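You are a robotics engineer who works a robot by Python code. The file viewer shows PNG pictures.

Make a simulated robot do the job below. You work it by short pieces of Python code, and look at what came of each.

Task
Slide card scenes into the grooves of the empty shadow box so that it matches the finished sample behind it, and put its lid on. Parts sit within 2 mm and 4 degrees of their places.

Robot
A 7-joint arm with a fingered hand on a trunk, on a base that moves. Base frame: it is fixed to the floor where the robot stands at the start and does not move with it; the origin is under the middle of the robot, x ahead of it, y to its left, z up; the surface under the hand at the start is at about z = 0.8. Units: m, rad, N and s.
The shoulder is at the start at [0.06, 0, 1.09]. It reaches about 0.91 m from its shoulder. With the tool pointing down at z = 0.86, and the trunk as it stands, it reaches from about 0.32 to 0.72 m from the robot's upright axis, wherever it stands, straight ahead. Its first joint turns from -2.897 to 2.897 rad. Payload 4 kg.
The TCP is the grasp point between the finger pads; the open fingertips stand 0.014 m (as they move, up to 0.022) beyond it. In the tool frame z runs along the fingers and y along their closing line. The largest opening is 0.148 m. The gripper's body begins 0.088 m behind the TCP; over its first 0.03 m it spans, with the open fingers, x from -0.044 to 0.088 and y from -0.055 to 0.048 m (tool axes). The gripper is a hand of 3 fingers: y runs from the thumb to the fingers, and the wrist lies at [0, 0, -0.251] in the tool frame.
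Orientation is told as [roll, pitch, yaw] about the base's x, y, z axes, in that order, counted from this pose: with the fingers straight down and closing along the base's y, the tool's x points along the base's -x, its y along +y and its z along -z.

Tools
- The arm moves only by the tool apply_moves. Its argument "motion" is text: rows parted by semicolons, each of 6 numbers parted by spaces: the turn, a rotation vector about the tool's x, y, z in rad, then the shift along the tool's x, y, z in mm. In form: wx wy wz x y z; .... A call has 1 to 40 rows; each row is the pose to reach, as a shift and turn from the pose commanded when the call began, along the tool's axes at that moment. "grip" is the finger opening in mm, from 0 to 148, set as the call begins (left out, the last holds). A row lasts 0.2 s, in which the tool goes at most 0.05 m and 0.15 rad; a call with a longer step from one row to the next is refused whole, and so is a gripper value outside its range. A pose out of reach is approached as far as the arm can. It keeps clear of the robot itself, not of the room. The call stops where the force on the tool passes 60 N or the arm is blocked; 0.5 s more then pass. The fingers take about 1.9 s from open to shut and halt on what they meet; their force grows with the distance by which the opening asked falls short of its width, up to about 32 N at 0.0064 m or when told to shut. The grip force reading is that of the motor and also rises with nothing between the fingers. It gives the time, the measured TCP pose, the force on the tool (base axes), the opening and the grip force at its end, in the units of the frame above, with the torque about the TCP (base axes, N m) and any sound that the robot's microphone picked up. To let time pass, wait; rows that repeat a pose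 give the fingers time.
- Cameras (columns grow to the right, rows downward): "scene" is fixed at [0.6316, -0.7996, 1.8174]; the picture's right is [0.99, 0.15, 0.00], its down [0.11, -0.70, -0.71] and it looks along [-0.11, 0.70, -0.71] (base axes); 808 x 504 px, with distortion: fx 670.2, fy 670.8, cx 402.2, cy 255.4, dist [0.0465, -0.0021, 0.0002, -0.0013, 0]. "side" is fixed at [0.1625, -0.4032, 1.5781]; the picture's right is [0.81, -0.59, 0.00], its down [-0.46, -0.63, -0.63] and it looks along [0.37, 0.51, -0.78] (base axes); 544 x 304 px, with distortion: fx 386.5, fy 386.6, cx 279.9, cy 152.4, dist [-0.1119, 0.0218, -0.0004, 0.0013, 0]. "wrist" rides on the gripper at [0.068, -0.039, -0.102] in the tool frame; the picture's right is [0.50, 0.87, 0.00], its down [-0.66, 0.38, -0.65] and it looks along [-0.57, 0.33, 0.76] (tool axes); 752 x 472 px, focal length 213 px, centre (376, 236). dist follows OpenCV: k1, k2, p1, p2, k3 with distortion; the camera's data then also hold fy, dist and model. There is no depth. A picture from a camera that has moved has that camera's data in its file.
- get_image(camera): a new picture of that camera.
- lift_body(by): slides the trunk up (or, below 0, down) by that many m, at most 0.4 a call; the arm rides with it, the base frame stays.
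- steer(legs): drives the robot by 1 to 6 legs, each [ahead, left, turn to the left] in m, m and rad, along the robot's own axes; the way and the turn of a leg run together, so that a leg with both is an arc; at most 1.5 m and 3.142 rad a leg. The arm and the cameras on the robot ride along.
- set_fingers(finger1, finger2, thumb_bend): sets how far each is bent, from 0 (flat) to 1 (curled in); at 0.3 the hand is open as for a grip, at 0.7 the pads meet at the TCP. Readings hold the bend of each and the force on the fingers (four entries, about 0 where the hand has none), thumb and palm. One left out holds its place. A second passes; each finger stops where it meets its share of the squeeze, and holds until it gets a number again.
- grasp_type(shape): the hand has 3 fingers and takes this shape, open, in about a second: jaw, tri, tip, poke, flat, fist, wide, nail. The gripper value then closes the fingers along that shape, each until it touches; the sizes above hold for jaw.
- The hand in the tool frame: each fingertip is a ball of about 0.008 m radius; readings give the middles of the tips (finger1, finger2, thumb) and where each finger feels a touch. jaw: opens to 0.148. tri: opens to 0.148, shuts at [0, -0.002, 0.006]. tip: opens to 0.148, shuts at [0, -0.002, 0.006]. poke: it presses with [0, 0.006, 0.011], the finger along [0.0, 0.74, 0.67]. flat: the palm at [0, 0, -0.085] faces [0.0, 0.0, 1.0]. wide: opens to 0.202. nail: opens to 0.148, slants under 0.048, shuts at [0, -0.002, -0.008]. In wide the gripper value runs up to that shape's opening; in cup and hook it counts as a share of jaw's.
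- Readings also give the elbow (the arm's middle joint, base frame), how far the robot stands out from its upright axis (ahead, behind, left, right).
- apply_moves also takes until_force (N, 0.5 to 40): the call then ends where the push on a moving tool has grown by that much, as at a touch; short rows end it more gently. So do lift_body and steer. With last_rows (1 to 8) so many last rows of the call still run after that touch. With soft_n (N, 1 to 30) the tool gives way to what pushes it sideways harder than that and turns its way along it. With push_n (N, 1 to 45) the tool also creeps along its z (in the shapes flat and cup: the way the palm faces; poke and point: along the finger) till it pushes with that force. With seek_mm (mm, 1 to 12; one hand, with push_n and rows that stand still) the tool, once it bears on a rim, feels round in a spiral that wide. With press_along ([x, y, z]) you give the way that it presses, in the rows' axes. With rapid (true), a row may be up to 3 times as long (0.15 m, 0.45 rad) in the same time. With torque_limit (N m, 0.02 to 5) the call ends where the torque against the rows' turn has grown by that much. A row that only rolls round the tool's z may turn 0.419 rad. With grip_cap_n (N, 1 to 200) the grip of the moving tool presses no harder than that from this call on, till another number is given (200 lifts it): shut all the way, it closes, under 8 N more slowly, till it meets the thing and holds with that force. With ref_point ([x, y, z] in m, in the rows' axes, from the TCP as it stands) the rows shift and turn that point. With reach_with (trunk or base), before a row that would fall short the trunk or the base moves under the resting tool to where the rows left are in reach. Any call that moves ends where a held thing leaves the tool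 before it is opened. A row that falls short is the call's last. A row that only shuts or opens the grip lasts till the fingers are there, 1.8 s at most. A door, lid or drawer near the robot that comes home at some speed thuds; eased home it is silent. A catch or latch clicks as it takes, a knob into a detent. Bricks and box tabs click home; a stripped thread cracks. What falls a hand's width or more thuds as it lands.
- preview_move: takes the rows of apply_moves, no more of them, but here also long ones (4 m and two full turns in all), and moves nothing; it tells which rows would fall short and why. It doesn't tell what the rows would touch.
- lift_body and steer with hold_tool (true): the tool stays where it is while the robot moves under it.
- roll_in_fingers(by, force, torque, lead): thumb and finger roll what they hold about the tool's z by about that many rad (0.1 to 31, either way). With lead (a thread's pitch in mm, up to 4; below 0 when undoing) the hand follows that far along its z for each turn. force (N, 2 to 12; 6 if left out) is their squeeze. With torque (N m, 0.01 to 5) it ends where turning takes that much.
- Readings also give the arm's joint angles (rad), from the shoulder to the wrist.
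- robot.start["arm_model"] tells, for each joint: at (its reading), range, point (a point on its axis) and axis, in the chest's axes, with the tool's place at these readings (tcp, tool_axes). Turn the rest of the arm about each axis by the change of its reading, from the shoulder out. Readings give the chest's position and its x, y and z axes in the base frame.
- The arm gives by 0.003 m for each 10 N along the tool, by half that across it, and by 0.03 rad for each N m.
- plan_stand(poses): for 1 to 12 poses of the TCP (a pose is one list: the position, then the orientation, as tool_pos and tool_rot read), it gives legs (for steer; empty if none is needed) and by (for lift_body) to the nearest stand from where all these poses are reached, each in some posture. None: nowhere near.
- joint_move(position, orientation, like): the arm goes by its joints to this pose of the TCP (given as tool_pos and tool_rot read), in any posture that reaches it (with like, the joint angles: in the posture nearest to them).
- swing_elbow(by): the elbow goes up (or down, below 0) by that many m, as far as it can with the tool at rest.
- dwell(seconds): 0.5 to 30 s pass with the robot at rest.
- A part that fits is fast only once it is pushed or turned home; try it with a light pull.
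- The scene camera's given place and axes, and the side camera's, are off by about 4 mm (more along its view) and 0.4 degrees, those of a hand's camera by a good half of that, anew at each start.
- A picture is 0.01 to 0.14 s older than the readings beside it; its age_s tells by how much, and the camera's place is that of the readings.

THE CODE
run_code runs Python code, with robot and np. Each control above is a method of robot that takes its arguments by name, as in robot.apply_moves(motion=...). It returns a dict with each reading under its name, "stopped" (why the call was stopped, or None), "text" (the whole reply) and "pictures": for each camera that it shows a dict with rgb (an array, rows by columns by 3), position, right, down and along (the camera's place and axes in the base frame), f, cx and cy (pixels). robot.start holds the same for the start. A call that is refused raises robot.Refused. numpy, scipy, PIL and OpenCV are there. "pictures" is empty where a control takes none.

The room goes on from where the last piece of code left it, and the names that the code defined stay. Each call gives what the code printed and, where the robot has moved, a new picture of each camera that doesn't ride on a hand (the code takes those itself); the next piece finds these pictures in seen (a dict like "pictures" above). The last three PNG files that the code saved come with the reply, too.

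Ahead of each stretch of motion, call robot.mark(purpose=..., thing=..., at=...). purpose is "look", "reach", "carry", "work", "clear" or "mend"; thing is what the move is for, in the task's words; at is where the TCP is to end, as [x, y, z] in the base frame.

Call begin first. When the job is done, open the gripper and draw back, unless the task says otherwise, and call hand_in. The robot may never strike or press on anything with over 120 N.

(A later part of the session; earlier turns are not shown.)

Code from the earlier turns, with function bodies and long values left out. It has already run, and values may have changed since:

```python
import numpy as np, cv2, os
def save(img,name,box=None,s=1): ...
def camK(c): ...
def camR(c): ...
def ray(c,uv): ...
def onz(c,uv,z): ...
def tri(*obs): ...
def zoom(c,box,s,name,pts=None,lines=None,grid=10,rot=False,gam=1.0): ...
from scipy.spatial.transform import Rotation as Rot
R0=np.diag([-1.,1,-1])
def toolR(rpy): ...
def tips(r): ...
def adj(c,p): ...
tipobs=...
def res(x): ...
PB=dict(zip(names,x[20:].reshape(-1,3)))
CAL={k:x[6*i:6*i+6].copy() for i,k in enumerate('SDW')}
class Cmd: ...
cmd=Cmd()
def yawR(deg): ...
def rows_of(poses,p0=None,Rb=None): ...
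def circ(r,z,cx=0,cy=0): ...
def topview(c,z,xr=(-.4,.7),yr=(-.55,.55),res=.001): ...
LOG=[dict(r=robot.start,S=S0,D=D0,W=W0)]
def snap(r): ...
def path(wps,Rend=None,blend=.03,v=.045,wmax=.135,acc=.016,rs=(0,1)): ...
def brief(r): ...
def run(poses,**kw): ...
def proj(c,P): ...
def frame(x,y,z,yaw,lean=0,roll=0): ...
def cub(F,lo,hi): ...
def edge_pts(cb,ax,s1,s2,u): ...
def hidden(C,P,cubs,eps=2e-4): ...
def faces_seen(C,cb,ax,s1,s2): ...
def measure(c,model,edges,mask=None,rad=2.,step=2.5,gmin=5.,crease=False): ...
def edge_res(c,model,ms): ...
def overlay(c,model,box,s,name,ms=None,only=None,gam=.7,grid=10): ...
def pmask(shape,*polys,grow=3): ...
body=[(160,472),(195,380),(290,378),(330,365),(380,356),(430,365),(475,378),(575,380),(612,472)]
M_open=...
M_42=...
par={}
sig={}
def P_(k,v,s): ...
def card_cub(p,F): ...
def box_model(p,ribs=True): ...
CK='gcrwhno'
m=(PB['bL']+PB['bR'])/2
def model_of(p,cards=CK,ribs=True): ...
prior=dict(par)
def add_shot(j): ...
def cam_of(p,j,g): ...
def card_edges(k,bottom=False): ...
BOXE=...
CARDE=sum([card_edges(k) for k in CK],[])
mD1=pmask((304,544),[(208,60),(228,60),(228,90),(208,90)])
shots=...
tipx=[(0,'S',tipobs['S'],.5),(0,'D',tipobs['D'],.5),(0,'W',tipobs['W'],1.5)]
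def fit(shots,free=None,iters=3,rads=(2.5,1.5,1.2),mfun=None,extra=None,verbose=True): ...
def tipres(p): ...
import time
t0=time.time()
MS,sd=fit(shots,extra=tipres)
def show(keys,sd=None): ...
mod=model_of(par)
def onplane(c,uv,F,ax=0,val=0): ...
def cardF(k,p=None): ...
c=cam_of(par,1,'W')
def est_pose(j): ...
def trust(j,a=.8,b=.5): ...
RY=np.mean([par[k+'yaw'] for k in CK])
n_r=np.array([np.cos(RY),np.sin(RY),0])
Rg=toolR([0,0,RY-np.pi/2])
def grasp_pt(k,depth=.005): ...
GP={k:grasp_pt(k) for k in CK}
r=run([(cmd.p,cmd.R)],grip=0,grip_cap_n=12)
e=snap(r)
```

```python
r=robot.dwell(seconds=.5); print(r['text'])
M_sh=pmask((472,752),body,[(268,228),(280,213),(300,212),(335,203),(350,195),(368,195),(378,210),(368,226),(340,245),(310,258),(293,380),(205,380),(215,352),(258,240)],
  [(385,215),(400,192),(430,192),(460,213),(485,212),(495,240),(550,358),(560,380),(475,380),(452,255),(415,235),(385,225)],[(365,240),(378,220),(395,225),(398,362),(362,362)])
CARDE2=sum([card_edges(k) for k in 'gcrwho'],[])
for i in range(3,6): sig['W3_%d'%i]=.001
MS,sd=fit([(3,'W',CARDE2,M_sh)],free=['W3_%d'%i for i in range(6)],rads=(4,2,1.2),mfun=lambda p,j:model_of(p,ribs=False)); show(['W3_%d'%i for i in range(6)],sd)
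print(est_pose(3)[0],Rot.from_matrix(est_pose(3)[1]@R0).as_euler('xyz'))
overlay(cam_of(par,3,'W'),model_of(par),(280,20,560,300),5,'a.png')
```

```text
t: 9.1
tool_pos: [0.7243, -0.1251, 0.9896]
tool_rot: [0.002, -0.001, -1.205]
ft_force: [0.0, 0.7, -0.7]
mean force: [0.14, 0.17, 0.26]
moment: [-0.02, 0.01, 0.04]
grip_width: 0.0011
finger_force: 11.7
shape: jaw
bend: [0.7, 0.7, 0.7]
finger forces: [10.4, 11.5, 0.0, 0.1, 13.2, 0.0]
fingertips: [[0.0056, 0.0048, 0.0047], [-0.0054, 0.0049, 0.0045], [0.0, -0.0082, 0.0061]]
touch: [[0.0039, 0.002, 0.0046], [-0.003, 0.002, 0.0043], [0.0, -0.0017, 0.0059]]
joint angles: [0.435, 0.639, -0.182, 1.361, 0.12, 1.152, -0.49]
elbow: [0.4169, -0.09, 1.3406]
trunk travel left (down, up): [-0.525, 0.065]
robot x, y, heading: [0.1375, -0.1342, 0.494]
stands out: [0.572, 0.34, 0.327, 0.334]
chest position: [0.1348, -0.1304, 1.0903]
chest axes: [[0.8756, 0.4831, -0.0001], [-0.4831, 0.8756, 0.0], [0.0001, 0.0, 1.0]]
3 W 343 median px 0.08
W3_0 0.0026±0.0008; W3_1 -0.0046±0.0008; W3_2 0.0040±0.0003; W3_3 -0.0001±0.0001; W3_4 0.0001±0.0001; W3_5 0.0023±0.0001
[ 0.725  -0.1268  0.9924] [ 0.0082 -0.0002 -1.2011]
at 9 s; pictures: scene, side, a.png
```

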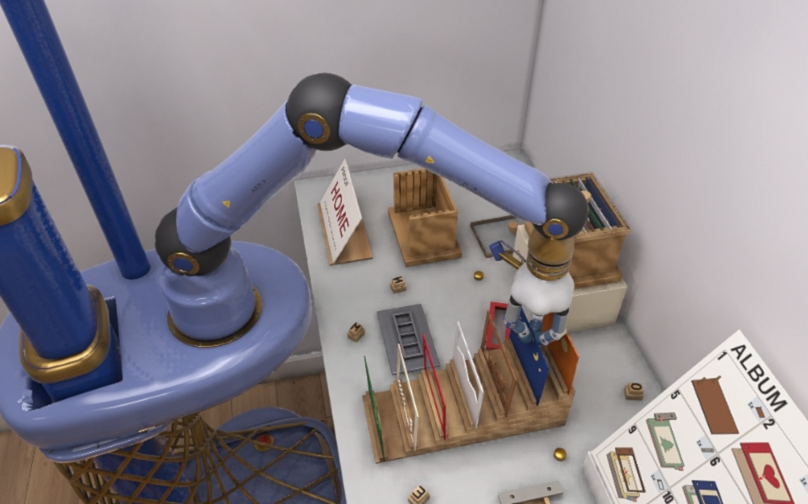

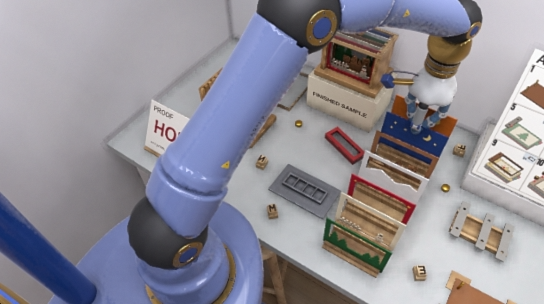

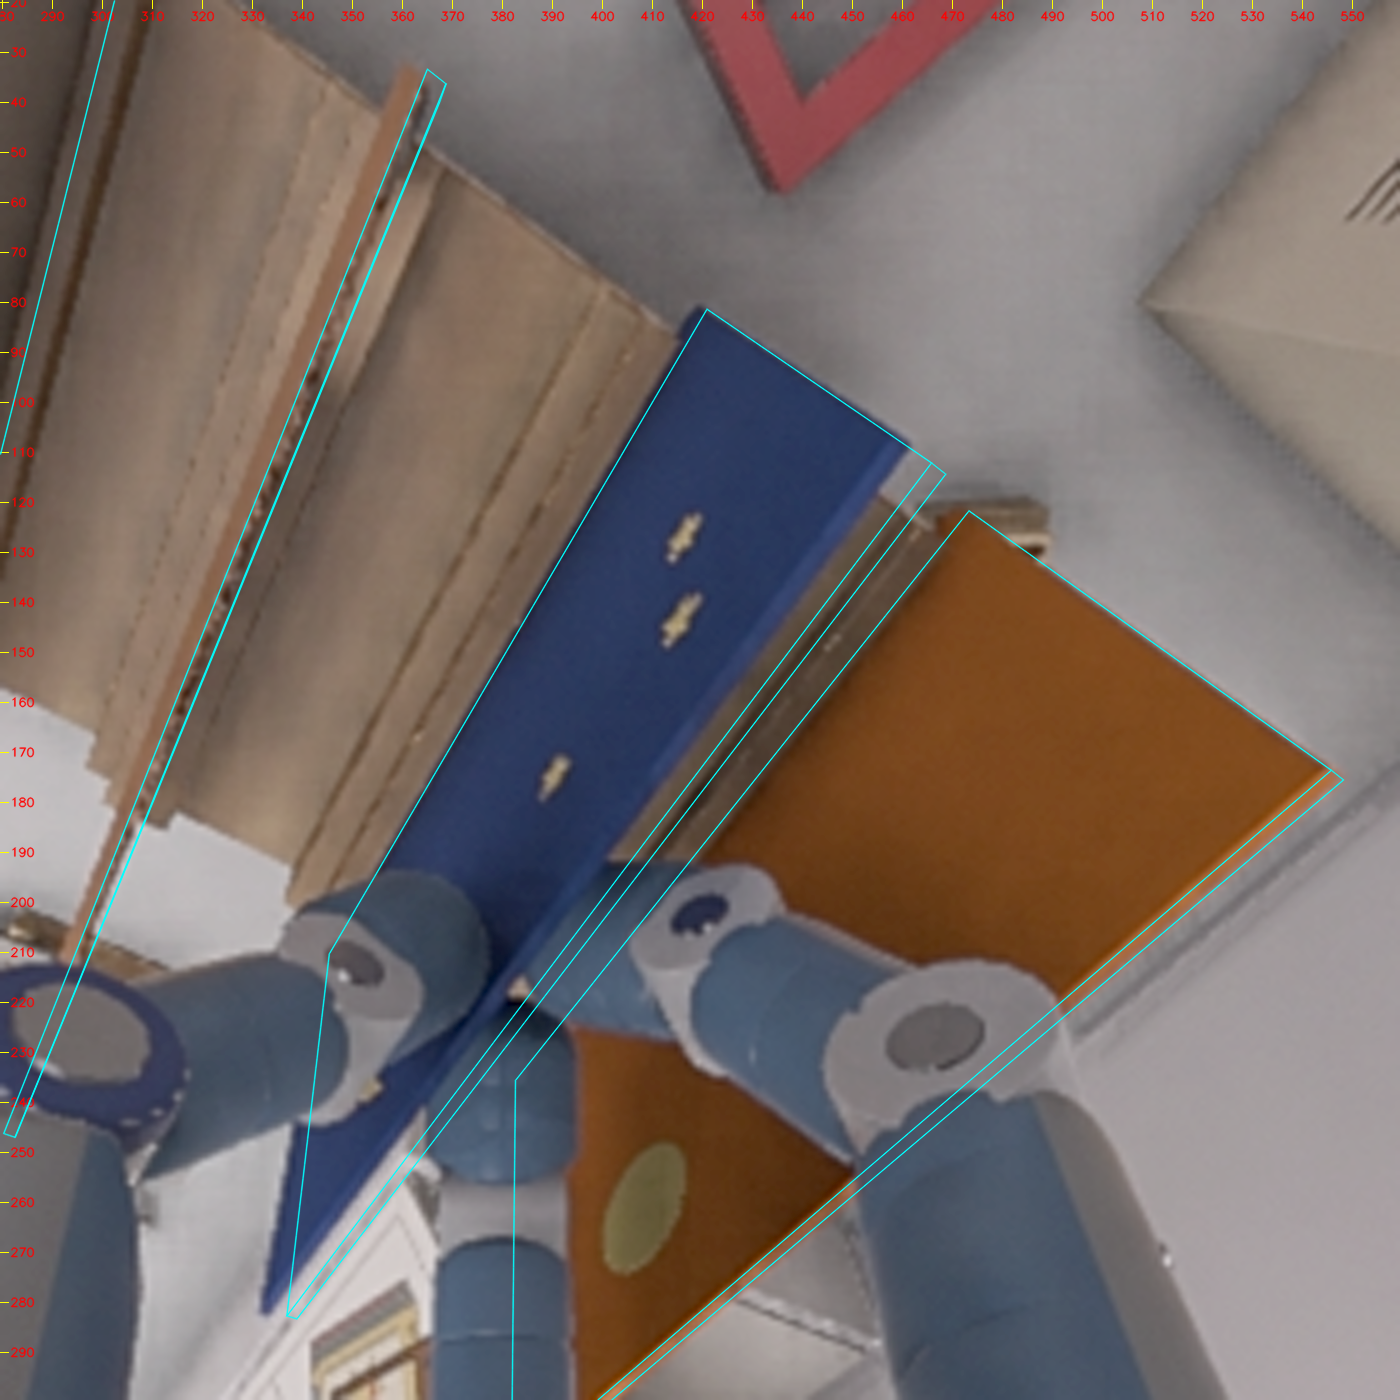

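```python
def add_shot(j):
    for i in range(6): P_('W%d_%d'%(j,i),0,[.002,.0008][i//3]); prior['W%d_%d'%(j,i)]=0
e=snap(r); add_shot(4); add_shot(3)
for j in range(3):
    for i in range(3,6): sig['W%d_%d'%(j,i)]=.0008
M_sh=pmask((472,752),body,[(268,228),(280,213),(300,212),(335,203),(350,195),(372,195),(382,210),(372,226),(340,247),(312,258),(293,380),(205,380),(215,352),(258,240)],
  [(380,215),(395,192),(430,192),(460,213),(485,212),(495,240),(550,358),(560,380),(475,380),(448,255),(412,235),(380,225)],[(365,240),(378,220),(395,225),(398,362),(362,362)])
CARDE2=sum([card_edges(k) for k in 'gcrwo'],[])
MS,sd=fit([(4,'W',CARDE2,M_sh)],free=['W4_%d'%i for i in range(6)],rads=(4,2,1.2),mfun=lambda p,j:model_of(p,ribs=False)); show(['W4_%d'%i for i in range(6)],sd)
print(est_pose(4)[0],Rot.from_matrix(est_pose(4)[1]@R0).as_euler('xyz'))
overlay(cam_of(par,4,'W'),model_of(par),(0,0,560,300),3,'a.png',grid=20)
zoom(e['W'],(320,170,450,290),10,'b.png',gam=.6)
zoom(e['S'],(480,260,600,420),8,'c.png',gam=.8)
```

```text
4 W 289 median px 0.09
W4_0 0.0026±0.0008; W4_1 -0.0032±0.0008; W4_2 0.0032±0.0004; W4_3 0.0000±0.0001; W4_4 0.0002±0.0001; W4_5 0.0020±0.0001
[ 0.7243 -0.1249  0.9916] [ 0.006   0.0003 -1.2018]
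at 9 s; pictures: a.png, b.png, c.png
```

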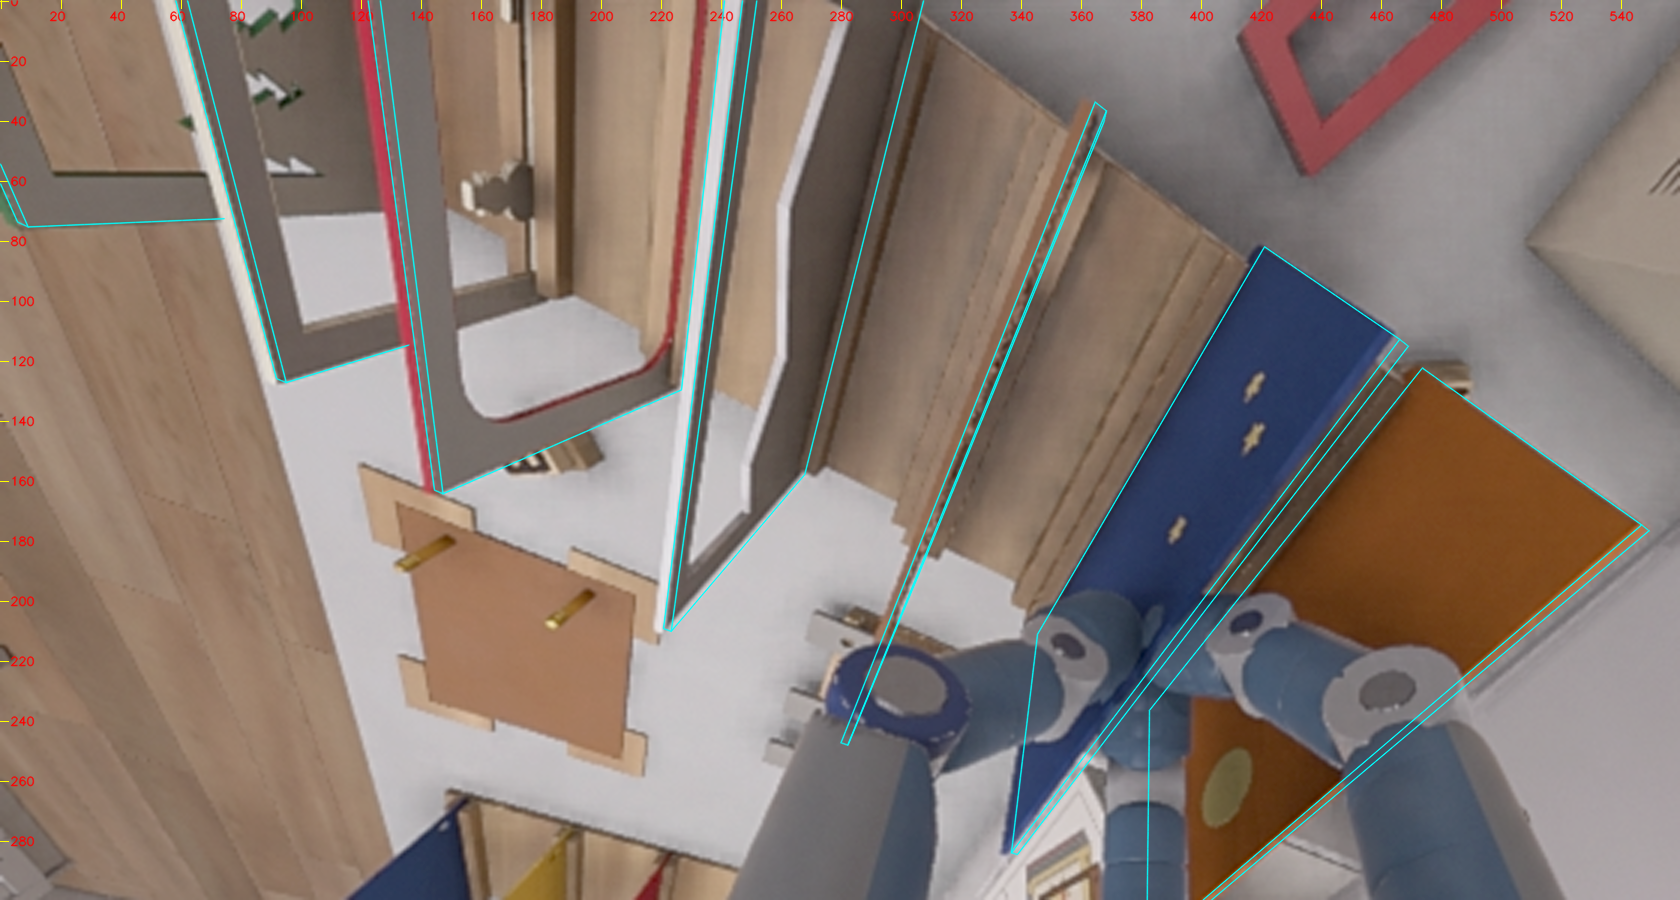

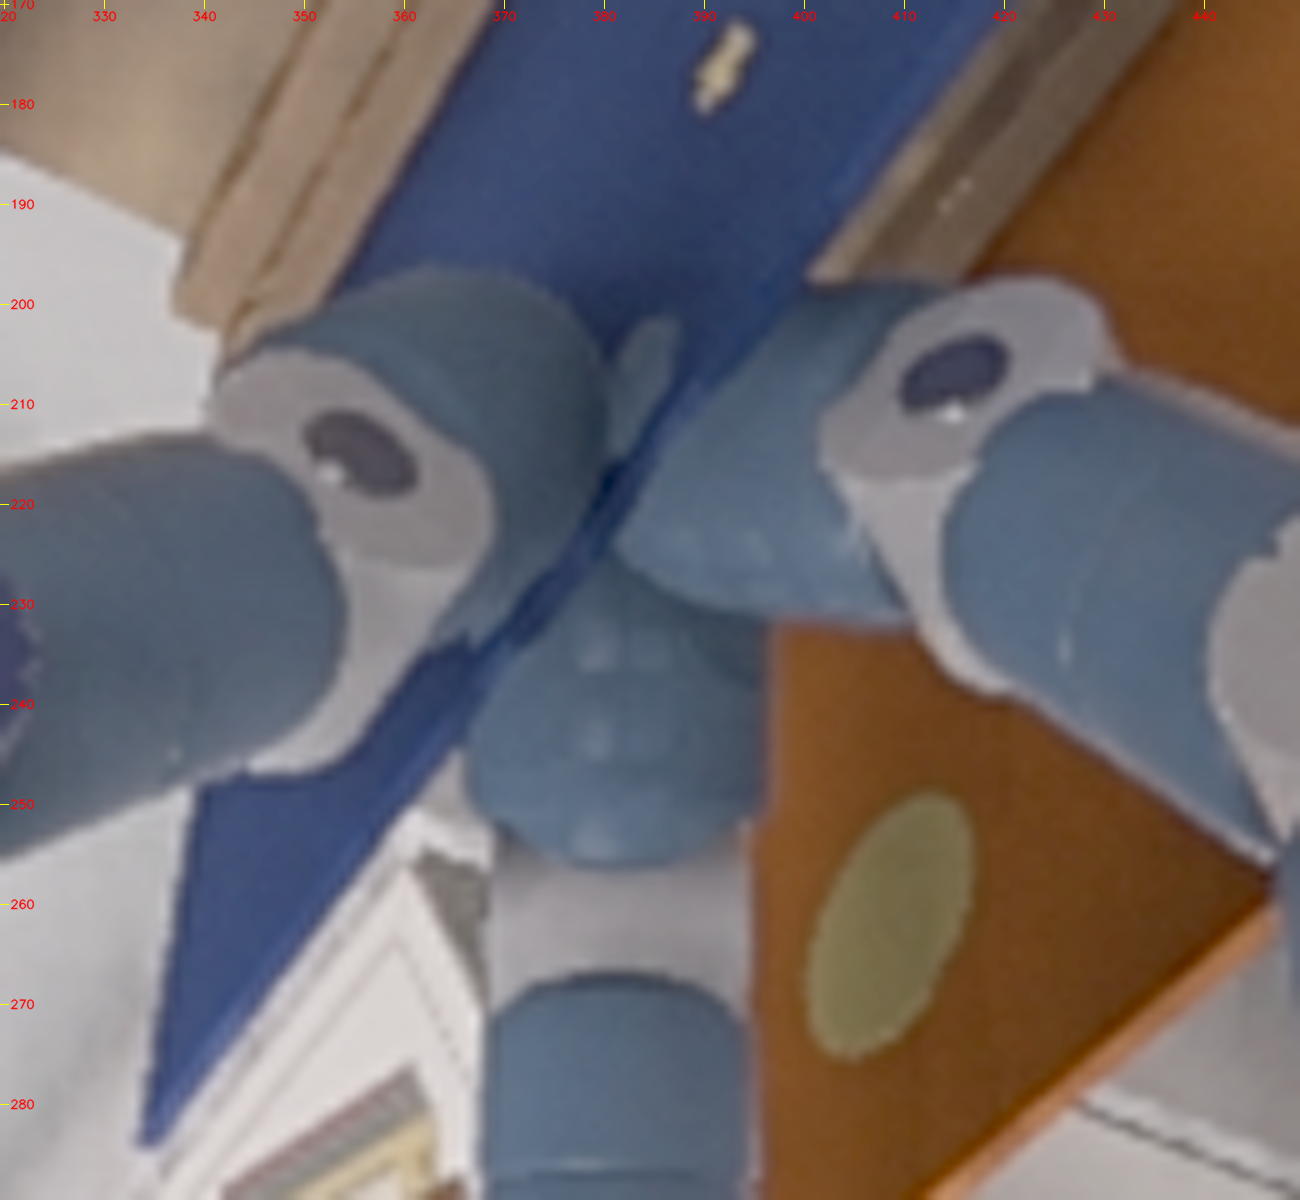

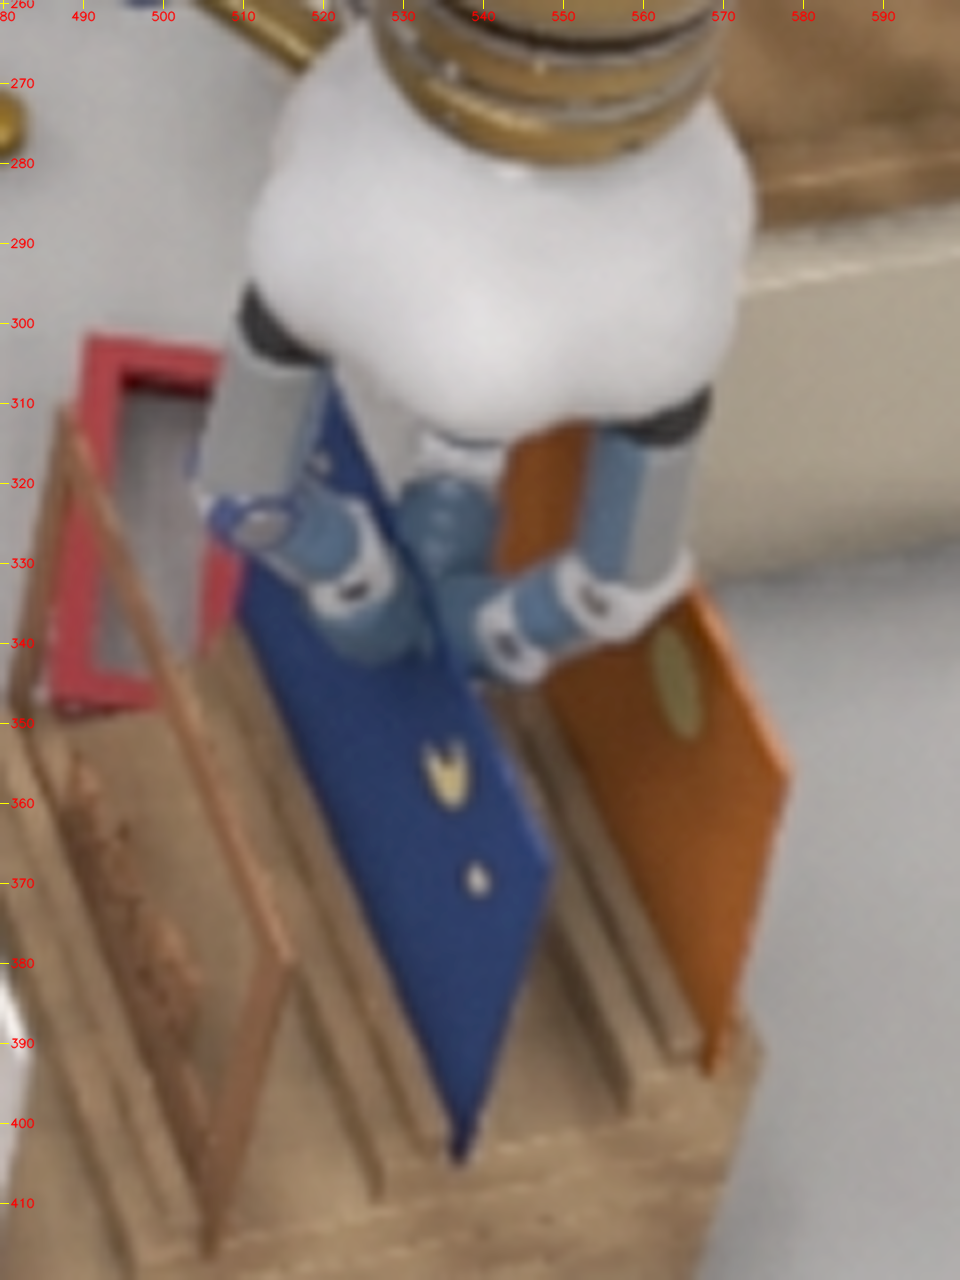

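```python
def card_edges2(k): return [('C'+k,1,s,1,True) for s in(0,1)]+[('C'+k,2,a,b,False) for a in(0,1) for b in(0,1)]
def score(shots,mfun):
    s=0
    for j,g,E,mk in shots:
        c=cam_of(par,j,g); m=mfun(par,j); ms=measure(c,m,E,mk,rad=1.2)
        if ms:
            w=np.concatenate([q['w'] for q in ms]); rr=edge_res(c,m,ms)/w; s+=(w*np.exp(-.5*(rr/.35)**2)).sum()
    return s
def multistart(shots,free,starts,mfun,rads=(1.5,1.2,1.)):
    base={k:par[k] for k in free}; best=None
    for st in starts:
        par.update(base)
        for k,v in st.items(): par[k]=base[k]+v
        MS,sd=fit(shots,free=free,rads=rads,mfun=mfun,verbose=False); s=score(shots,mfun)
        if best is None or s>best[0]: best=(s,{k:par[k] for k in free},sd,MS)
    par.update(best[1]); return best[3],best[2],best[0]
par['ct']=prior['ct']=.0021; sig['ct']=.0001
mf=lambda p,j:model_of(p,ribs=False)
E4=sum([card_edges2(k) for k in 'gcrwho'],[])
for j in (3,4):
    fr=['W%d_%d'%(j,i) for i in range(6)]
    for k in fr: par[k]=0
    MS,sd,s=multistart([(j,'W',E4,M_sh)],fr,[{fr[3]:a,fr[4]:b} for a in(-.002,-.001,0,.001,.002) for b in (-.001,.001)],mf); print(s); show(fr)
E2=sum([card_edges2(k) for k in CK],[])
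shots=[(0,'S',CARDE,None),(2,'S',BOXE,None),(1,'D',CARDE+BOXE,mD1),(0,'W',CARDE+BOXE,M_open),(1,'W',CARDE+BOXE,M_open),(2,'W',E2,M_42),(3,'W',E4,M_sh),(4,'W',E4,M_sh)]
MS,sd=fit(shots,extra=tipres,rads=(1.5,1.2,1.),mfun=mf); show(list(par),sd)
for j in (2,3,4): print(est_pose(j)[0],Rot.from_matrix(est_pose(j)[1]@R0).as_euler('xyz'))
overlay(cam_of(par,4,'W'),model_of(par),(0,0,560,300),3,'a.png',grid=20)
```

```text
172.51235725165745
W3_0 0.0025; W3_1 -0.0005; W3_2 0.0010; W3_3 0.0013; W3_4 0.0008; W3_5 0.0009
168.63492519853293
W4_0 0.0027; W4_1 -0.0006; W4_2 0.0009; W4_3 0.0013; W4_4 0.0009; W4_5 0.0006
0 S 406 median px 0.13
2 S 183 median px 0.10
1 D 449 median px 0.13
0 W 674 median px 0.06
1 W 370 median px 0.04
2 W 704 median px 0.04
3 W 540 median px 0.03
4 W 526 median px 0.04
cw 0.1393±0.0003; ch 0.1000±0.0020; ct 0.0022±0.0000; gx 0.4850±0.0005; gy -0.2165±0.0006; gyaw 0.3689±0.0018; glean -0.0411±0.0021; cx 0.5389±0.0005; cy -0.1955±0.0005; cyaw 0.3649±0.0018; clean 0.0397±0.0022; rx 0.5777±0.0005; ry -0.1805±0.0005; ryaw 0.3672±0.0018; rlean -0.0415±0.0020; wx 0.6319±0.0005; wy -0.1598±0.0005; wyaw 0.3637±0.0017; wlean 0.0432±0.0020; bx 0.5057±0.0007; by 0.2651±0.0010; byaw 0.3813±0.0020; nx 0.7253±0.0006; ny -0.1243±0.0005; nyaw 0.3640±0.0018; nlean 0.0417±0.0027; ox 0.7643±0.0007; oy -0.1093±0.0005; oyaw 0.3646±0.0018; olean -0.0370±0.0028; cz 0.9086±0.0011; cstep 0.0159±0.0001; bz 0.9234±0.0012; bh 0.1062±0.0004; bW 0.1516±0.0004; bD 0.0978±0.0003; bt 0.0050±0.0010; rd 0.0050±0.0010; bb 0.0040±0.0010; pW 0.1760±0.0005; pF 0.0612±0.0002; pB 0.0612±0.0003; pt 0.0152±0.0003; g0 -0.0390±0.0030; gp 0.0150±0.0010; gw 0.0035±0.0010; hx 0.6785±0.0005; hy -0.1420±0.0005; hyaw 0.3651±0.0017; hlean 0.0432±0.0017; S0 0.0072±0.0013; S1 0.0033±0.0015; S2 -0.0020±0.0015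; S3 -0.0047±0.0017; S4 -0.0042±0.0016; S5 0.0040±0.0024; D0 -0.0042±0.0020; D1 -0.0037±0.0016; D2 0.0010±0.0015; D3 -0.0013±0.0014; D4 0.0046±0.0017; D5 0.0045±0.0017; W0 -0.0010±0.0013; W1 0.0010±0.0014; W2 0.0019±0.0015; W3 -0.0010±0.0004; W4 -0.0019±0.0007; W5 0.0001±0.0008; W0_0 -0.0007±0.0011; W0_1 -0.0024±0.0013; W0_2 0.0011±0.0010; W0_3 -0.0005±0.0005; W0_4 0.0002±0.0005; W0_5 0.0005±0.0004; W1_0 -0.0001±0.0013; W1_1 0.0019±0.0015; W1_2 -0.0002±0.0011; W1_3 0.0003±0.0006; W1_4 -0.0005±0.0006; W1_5 0.0002±0.0004; W2_0 -0.0008±0.0012; W2_1 0.0021±0.0011; W2_2 -0.0010±0.0010; W2_3 -0.0005±0.0004; W2_4 -0.0006±0.0004; W2_5 -0.0008±0.0004; tr 0.0838±0.0004; tz 0.0053±0.0009; W3_0 0.0006±0.0012; W3_1 -0.0005±0.0011; W3_2 -0.0001±0.0009; W3_3 0.0006±0.0004; W3_4 0.0004±0.0004; W3_5 0.0002±0.0004; W4_0 0.0008±0.0012; W4_1 -0.0005±0.0011; W4_2 -0.0001±0.0009; W4_3 0.0006±0.0004; W4_4 0.0004±0.0004; W4_5 -0.0001±0.0004
[ 0.7275 -0.1251  1.034 ] [ 0.0008  0.002  -1.209 ]
[ 0.7257 -0.1265  0.9903] [ 0.0037 -0.0006 -1.2051]
[ 0.7249 -0.1247  0.9895] [ 0.0028 -0.0004 -1.2051]
at 9 s; pictures: a.png
```

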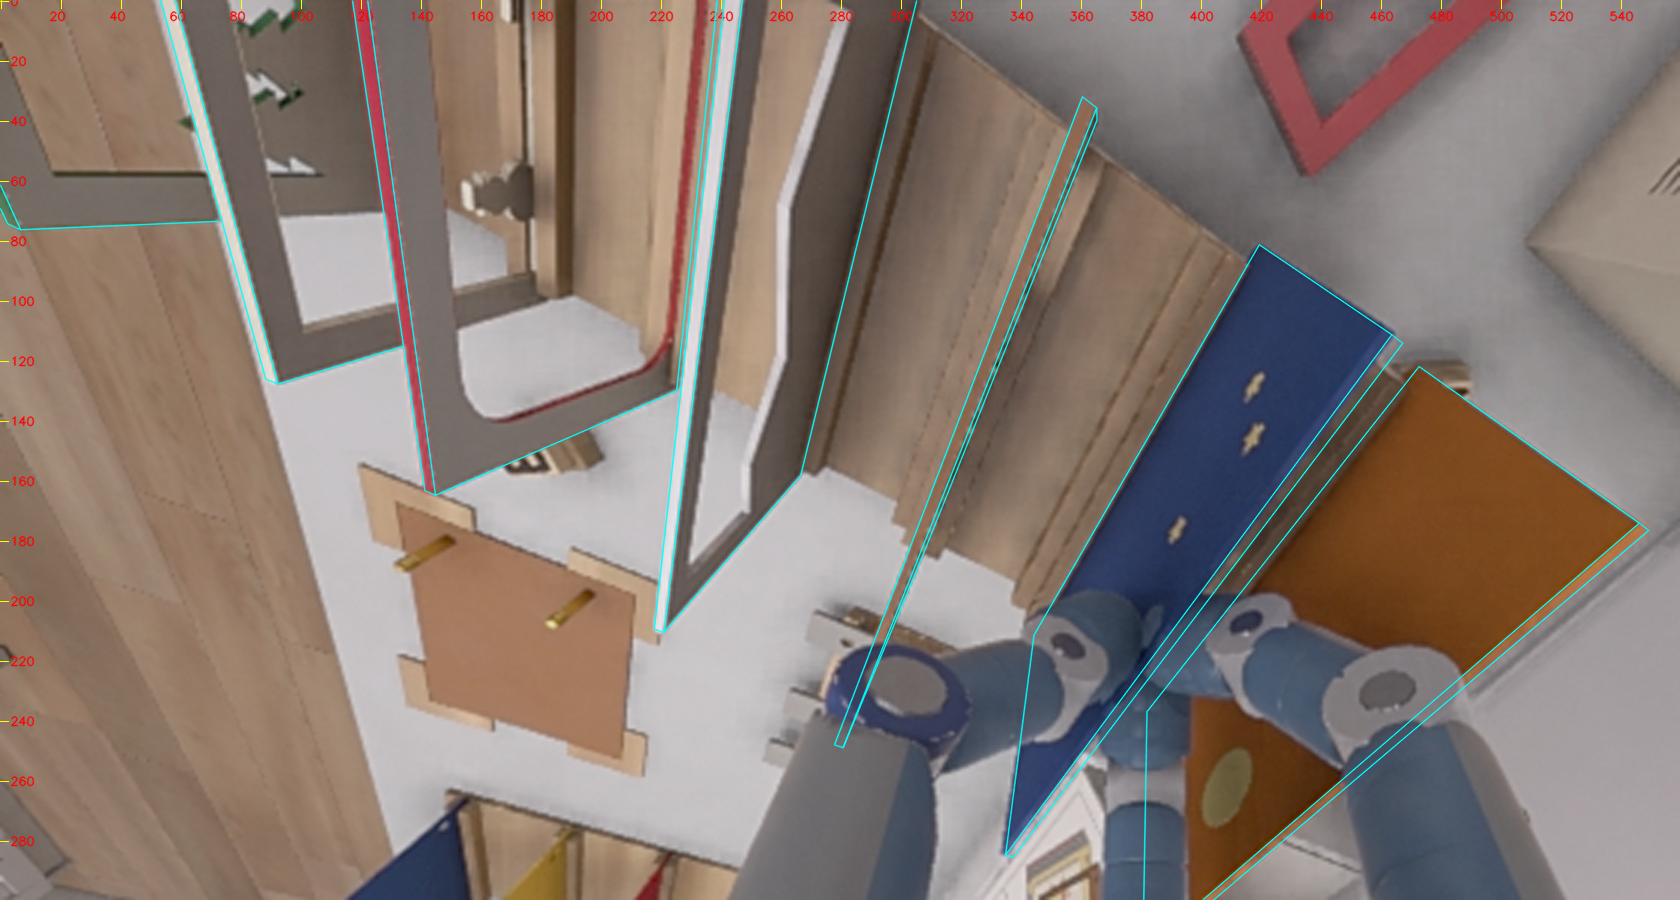

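```python
TC=np.array([[0,1.,0],[1,0,0],[0,0,-1]])  # card axes (normal, left, up) as columns in the tool frame
def est_pose(j,p=None):
    p=p or par; r=LOG[j]['r']; dv=np.array([p['W%d_%d'%(j,i)] for i in range(6)])
    return np.array(r['tool_pos'])+dv[3:], Rot.from_rotvec(dv[:3]).as_matrix()@toolR(r['tool_rot'])
def add_held(tag,init=(0,0,0,0,0,.001)):
    for i in range(6): P_('H%s_%d'%(tag,i),init[i],[.04,.003][i//3]); prior['H%s_%d'%(tag,i)]=init[i]
    return ['H%s_%d'%(tag,i) for i in range(6)]
def held_T(tag,p=None):
    p=p or par; h=np.array([p['H%s_%d'%(tag,i)] for i in range(6)]); return h[3:],Rot.from_rotvec(h[:3]).as_matrix()@TC
def held_F(j,tag,p=None):
    tp,R=est_pose(j,p); o,Rc=held_T(tag,p); return tp+R@o,R@Rc
HE=[('H',1,s,1,True) for s in(0,1)]+[('H',2,a,b,False) for a in(0,1) for b in(0,1)]
HEB=HE+[('H',1,s,0,False) for s in(0,1)]
fr=add_held('4',(.025,0,0,0,0,.001))
mh=lambda p,j:{'H':card_cub(p,held_F(j,str(j),p))}
mS4=pmask((504,808),[(500,250),(570,250),(570,335),(545,348),(515,345),(500,325)])
MS,sd,s=multistart([(4,'W',HE,M_sh),(4,'S',HE,mS4)],fr,[{fr[4]:a,fr[0]:b} for a in(-.001,0,.001) for b in(-.01,.01)],mh); show(fr,sd)
def boxF(p=None):
    p=p or par; return frame(p['bx'],p['by'],p['bz'],p['byaw'])
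def tool_for(tag,gi,h,dn=0,dt=0,Hm=None):
    """tool pose that holds the card upright over groove gi, its lower edge h above the box top"""
    o,R=boxF(); oc=o+R@[par['g0']+gi*par['gp']+dn,dt,h+.1]; ho,hR=Hm or held_T(tag); Rt=R@hR.T
    return oc-Rt@ho,Rt
pt,Rt=tool_for('4',5,.010); print(pt,Rot.from_matrix(Rt@R0).as_euler('xyz'))
ps=path([cmd.p+[0,0,.075],[pt[0],pt[1],1.065],pt],Rt,blend=[.05,.03],rs=(.15,.85),acc=.012); print(len(ps),np.array([p for p,R in ps]))
robot.mark(purpose='carry',thing='blue night-sky card',at=[float(v) for v in pt])
r=run(ps+[ps[-1]]*2); print(r['text']); brief(r)
e=snap(r); add_shot(len(LOG)-1); save(e['W']['rgb'],'w.png',s=2)
zoom(e['S'],(380,110,480,275),8,'c.png',gam=.8)
```

```text
H4_0 0.0316±0.0053; H4_1 -0.0021±0.0021; H4_2 0.0018±0.0015; H4_3 0.0007±0.0001; H4_4 -0.0009±0.0002; H4_5 -0.0026±0.0005
[0.5402 0.2783 1.0309] [ 0.0316  0.0021 -1.1877]
16 [[ 0.725  -0.1242  0.9955]
 [ 0.725  -0.1242  1.0123]
 [ 0.7232 -0.1204  1.0395]
 [ 0.7113 -0.0944  1.063 ]
 [ 0.6934 -0.0554  1.0648]
 [ 0.6755 -0.0163  1.0648]
 [ 0.6575  0.0228  1.0649]
 [ 0.6396  0.0619  1.0649]
 [ 0.6216  0.101   1.0649]
 [ 0.6037  0.1401  1.0649]
 [ 0.5857  0.1792  1.0649]
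 [ 0.5678  0.2183  1.065 ]
 [ 0.5517  0.2533  1.0649]
 [ 0.5419  0.2747  1.0528]
 [ 0.5403  0.2782  1.0367]
 [ 0.5402  0.2783  1.0309]]
t: 12.9
tool_pos: [0.5409, 0.2783, 1.0295]
tool_rot: [0.032, -0.001, -1.194]
ft_force: [-0.6, 0.5, -0.3]
mean force: [0.25, -0.07, -0.58]
moment: [0.0, 0.0, -0.03]
grip_width: 0.0012
finger_force: 12.0
shape: jaw
bend: [0.7, 0.71, 0.7]
finger forces: [0.0, 12.6, 0.1, 0.1, 12.3, 0.0]
fingertips: [[0.0056, 0.0048, 0.0047], [-0.0054, 0.0049, 0.0045], [0.0, -0.0082, 0.0061]]
touch: [-, [-0.0026, 0.0021, 0.0042], [0.0002, -0.0037, 0.0062]]
joint angles: [-0.328, 0.517, -0.003, 1.429, -0.014, 1.166, 0.456]
elbow: [0.3178, 0.0442, 1.3658]
joints allow a turn about the tool's z of: [3.142, -4.014]
trunk travel left (down, up): [-0.525, 0.065]
robot x, y, heading: [0.1375, -0.1342, 0.494]
stands out: [0.6, 0.34, 0.327, 0.326]
chest position: [0.1347, -0.1303, 1.0903]
chest axes: [[0.8756, 0.4831, 0.0], [-0.4831, 0.8756, -0.0001], [0.0, 0.0001, 1.0]]
{'stopped': None, 't': 12.9, 'tool_pos': [0.5409, 0.2783, 1.0295], 'tool_rot': [0.032, -0.001, -1.194], 'ft_force': [-0.6, 0.5, -0.3], 'moment': [0.0, 0.0, -0.03], 'grip_width': 0.0012, 'finger_force': 12.0, 'finger forces': [0.0, 12.6, 0.1, 0.1, 12.3, 0.0], 'fingertips': [[0.0056, 0.0048, 0.0047], [-0.0054, 0.0049, 0.0045], [0.0, -0.0082, 0.0061]], 'joint angles': [-0.328, 0.517, -0.003, 1.429, -0.014, 1.166, 0.456]}
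cmd [0.5402 0.2783 1.0309] [ 0.0316  0.0021 -1.1877] err mm [ 0.6608  0.0383 -1.3772]
at 13 s; pictures: scene, side, w.png, c.png
```

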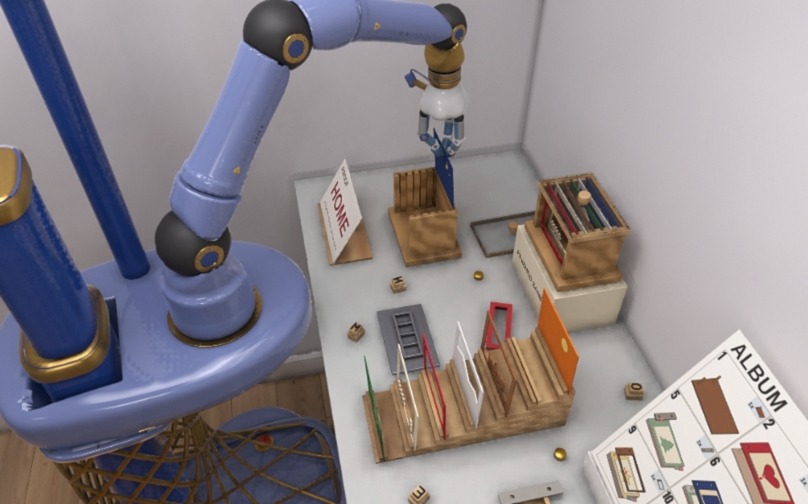

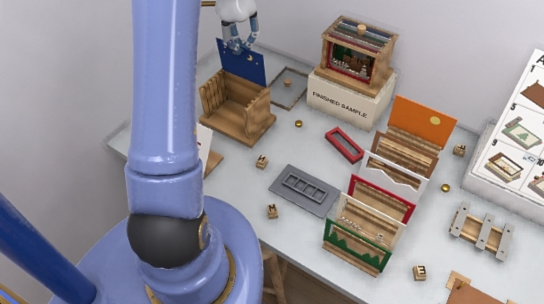

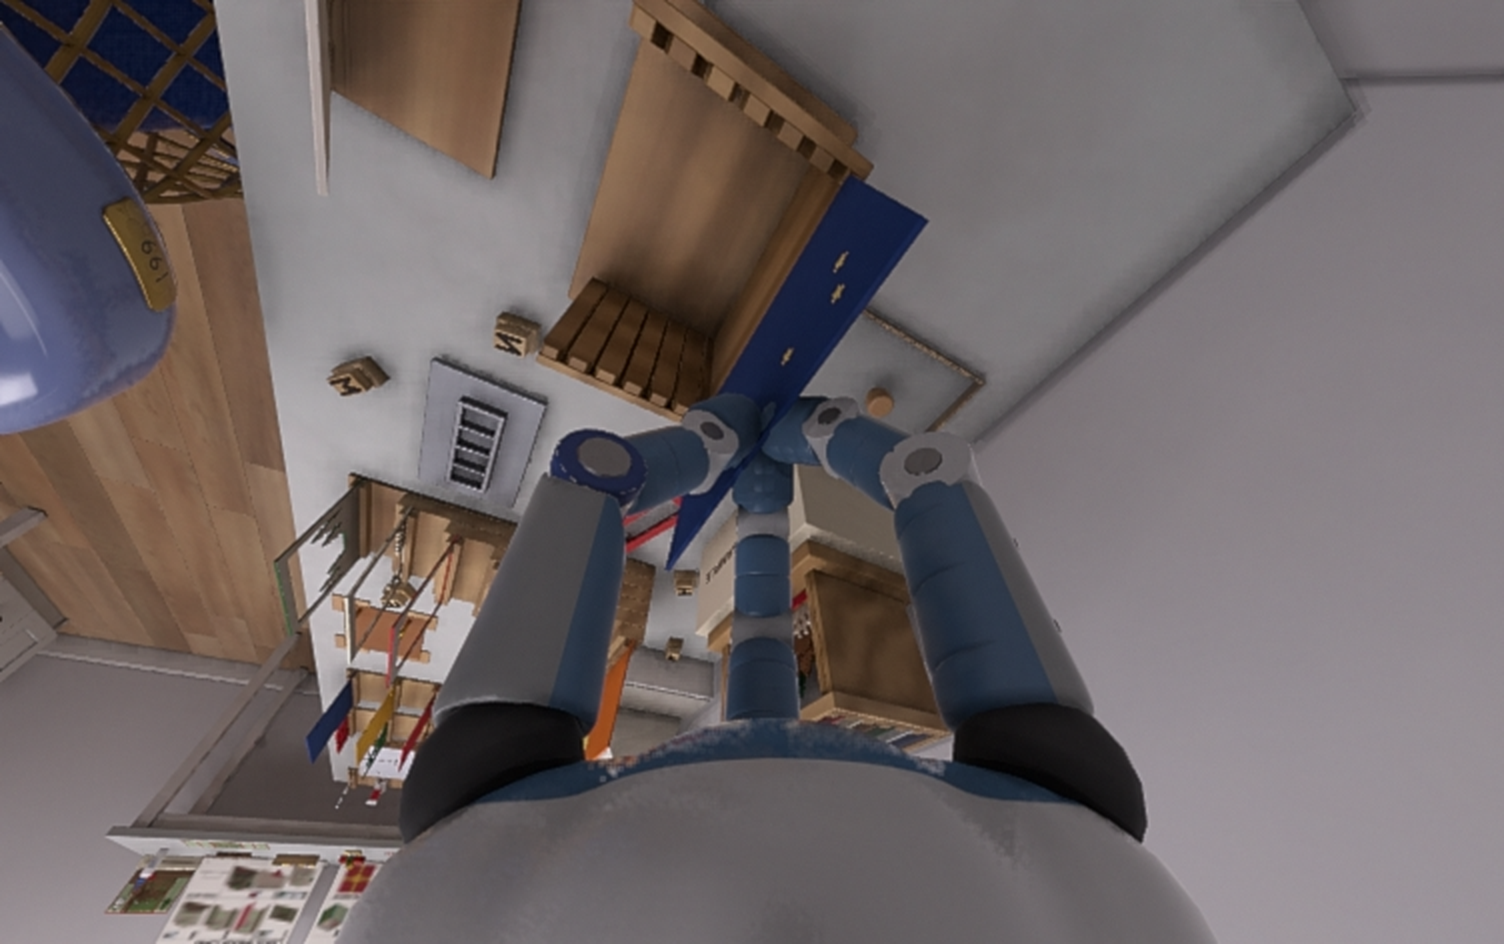

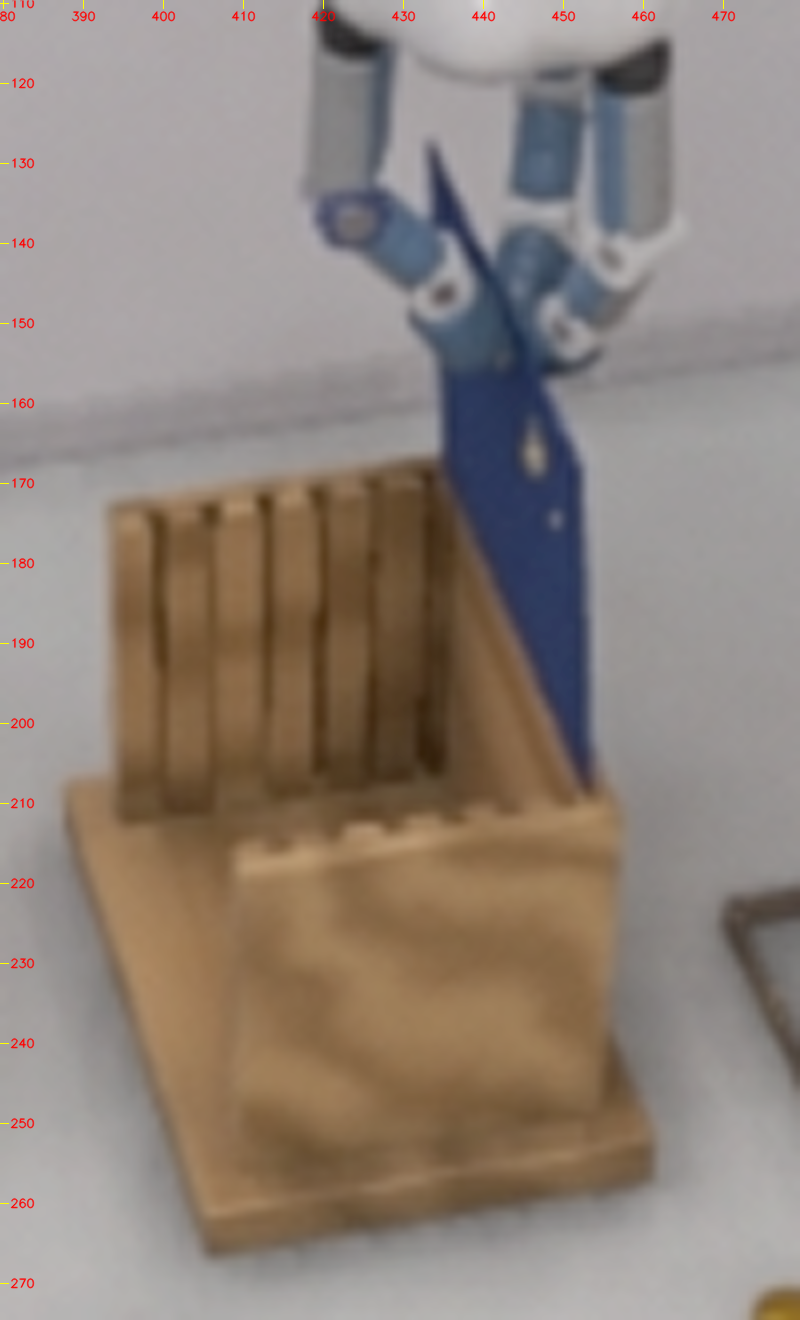

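```python
zoom(e['W'],(300,0,480,130),9,'a.png',gam=.6)
zoom(e['W'],(260,120,400,230),10,'b.png',gam=.6)
zoom(e['D'],(190,20,290,150),10,'c.png',gam=.7)
```

```text
at 13 s; pictures: a.png, b.png, c.png
```

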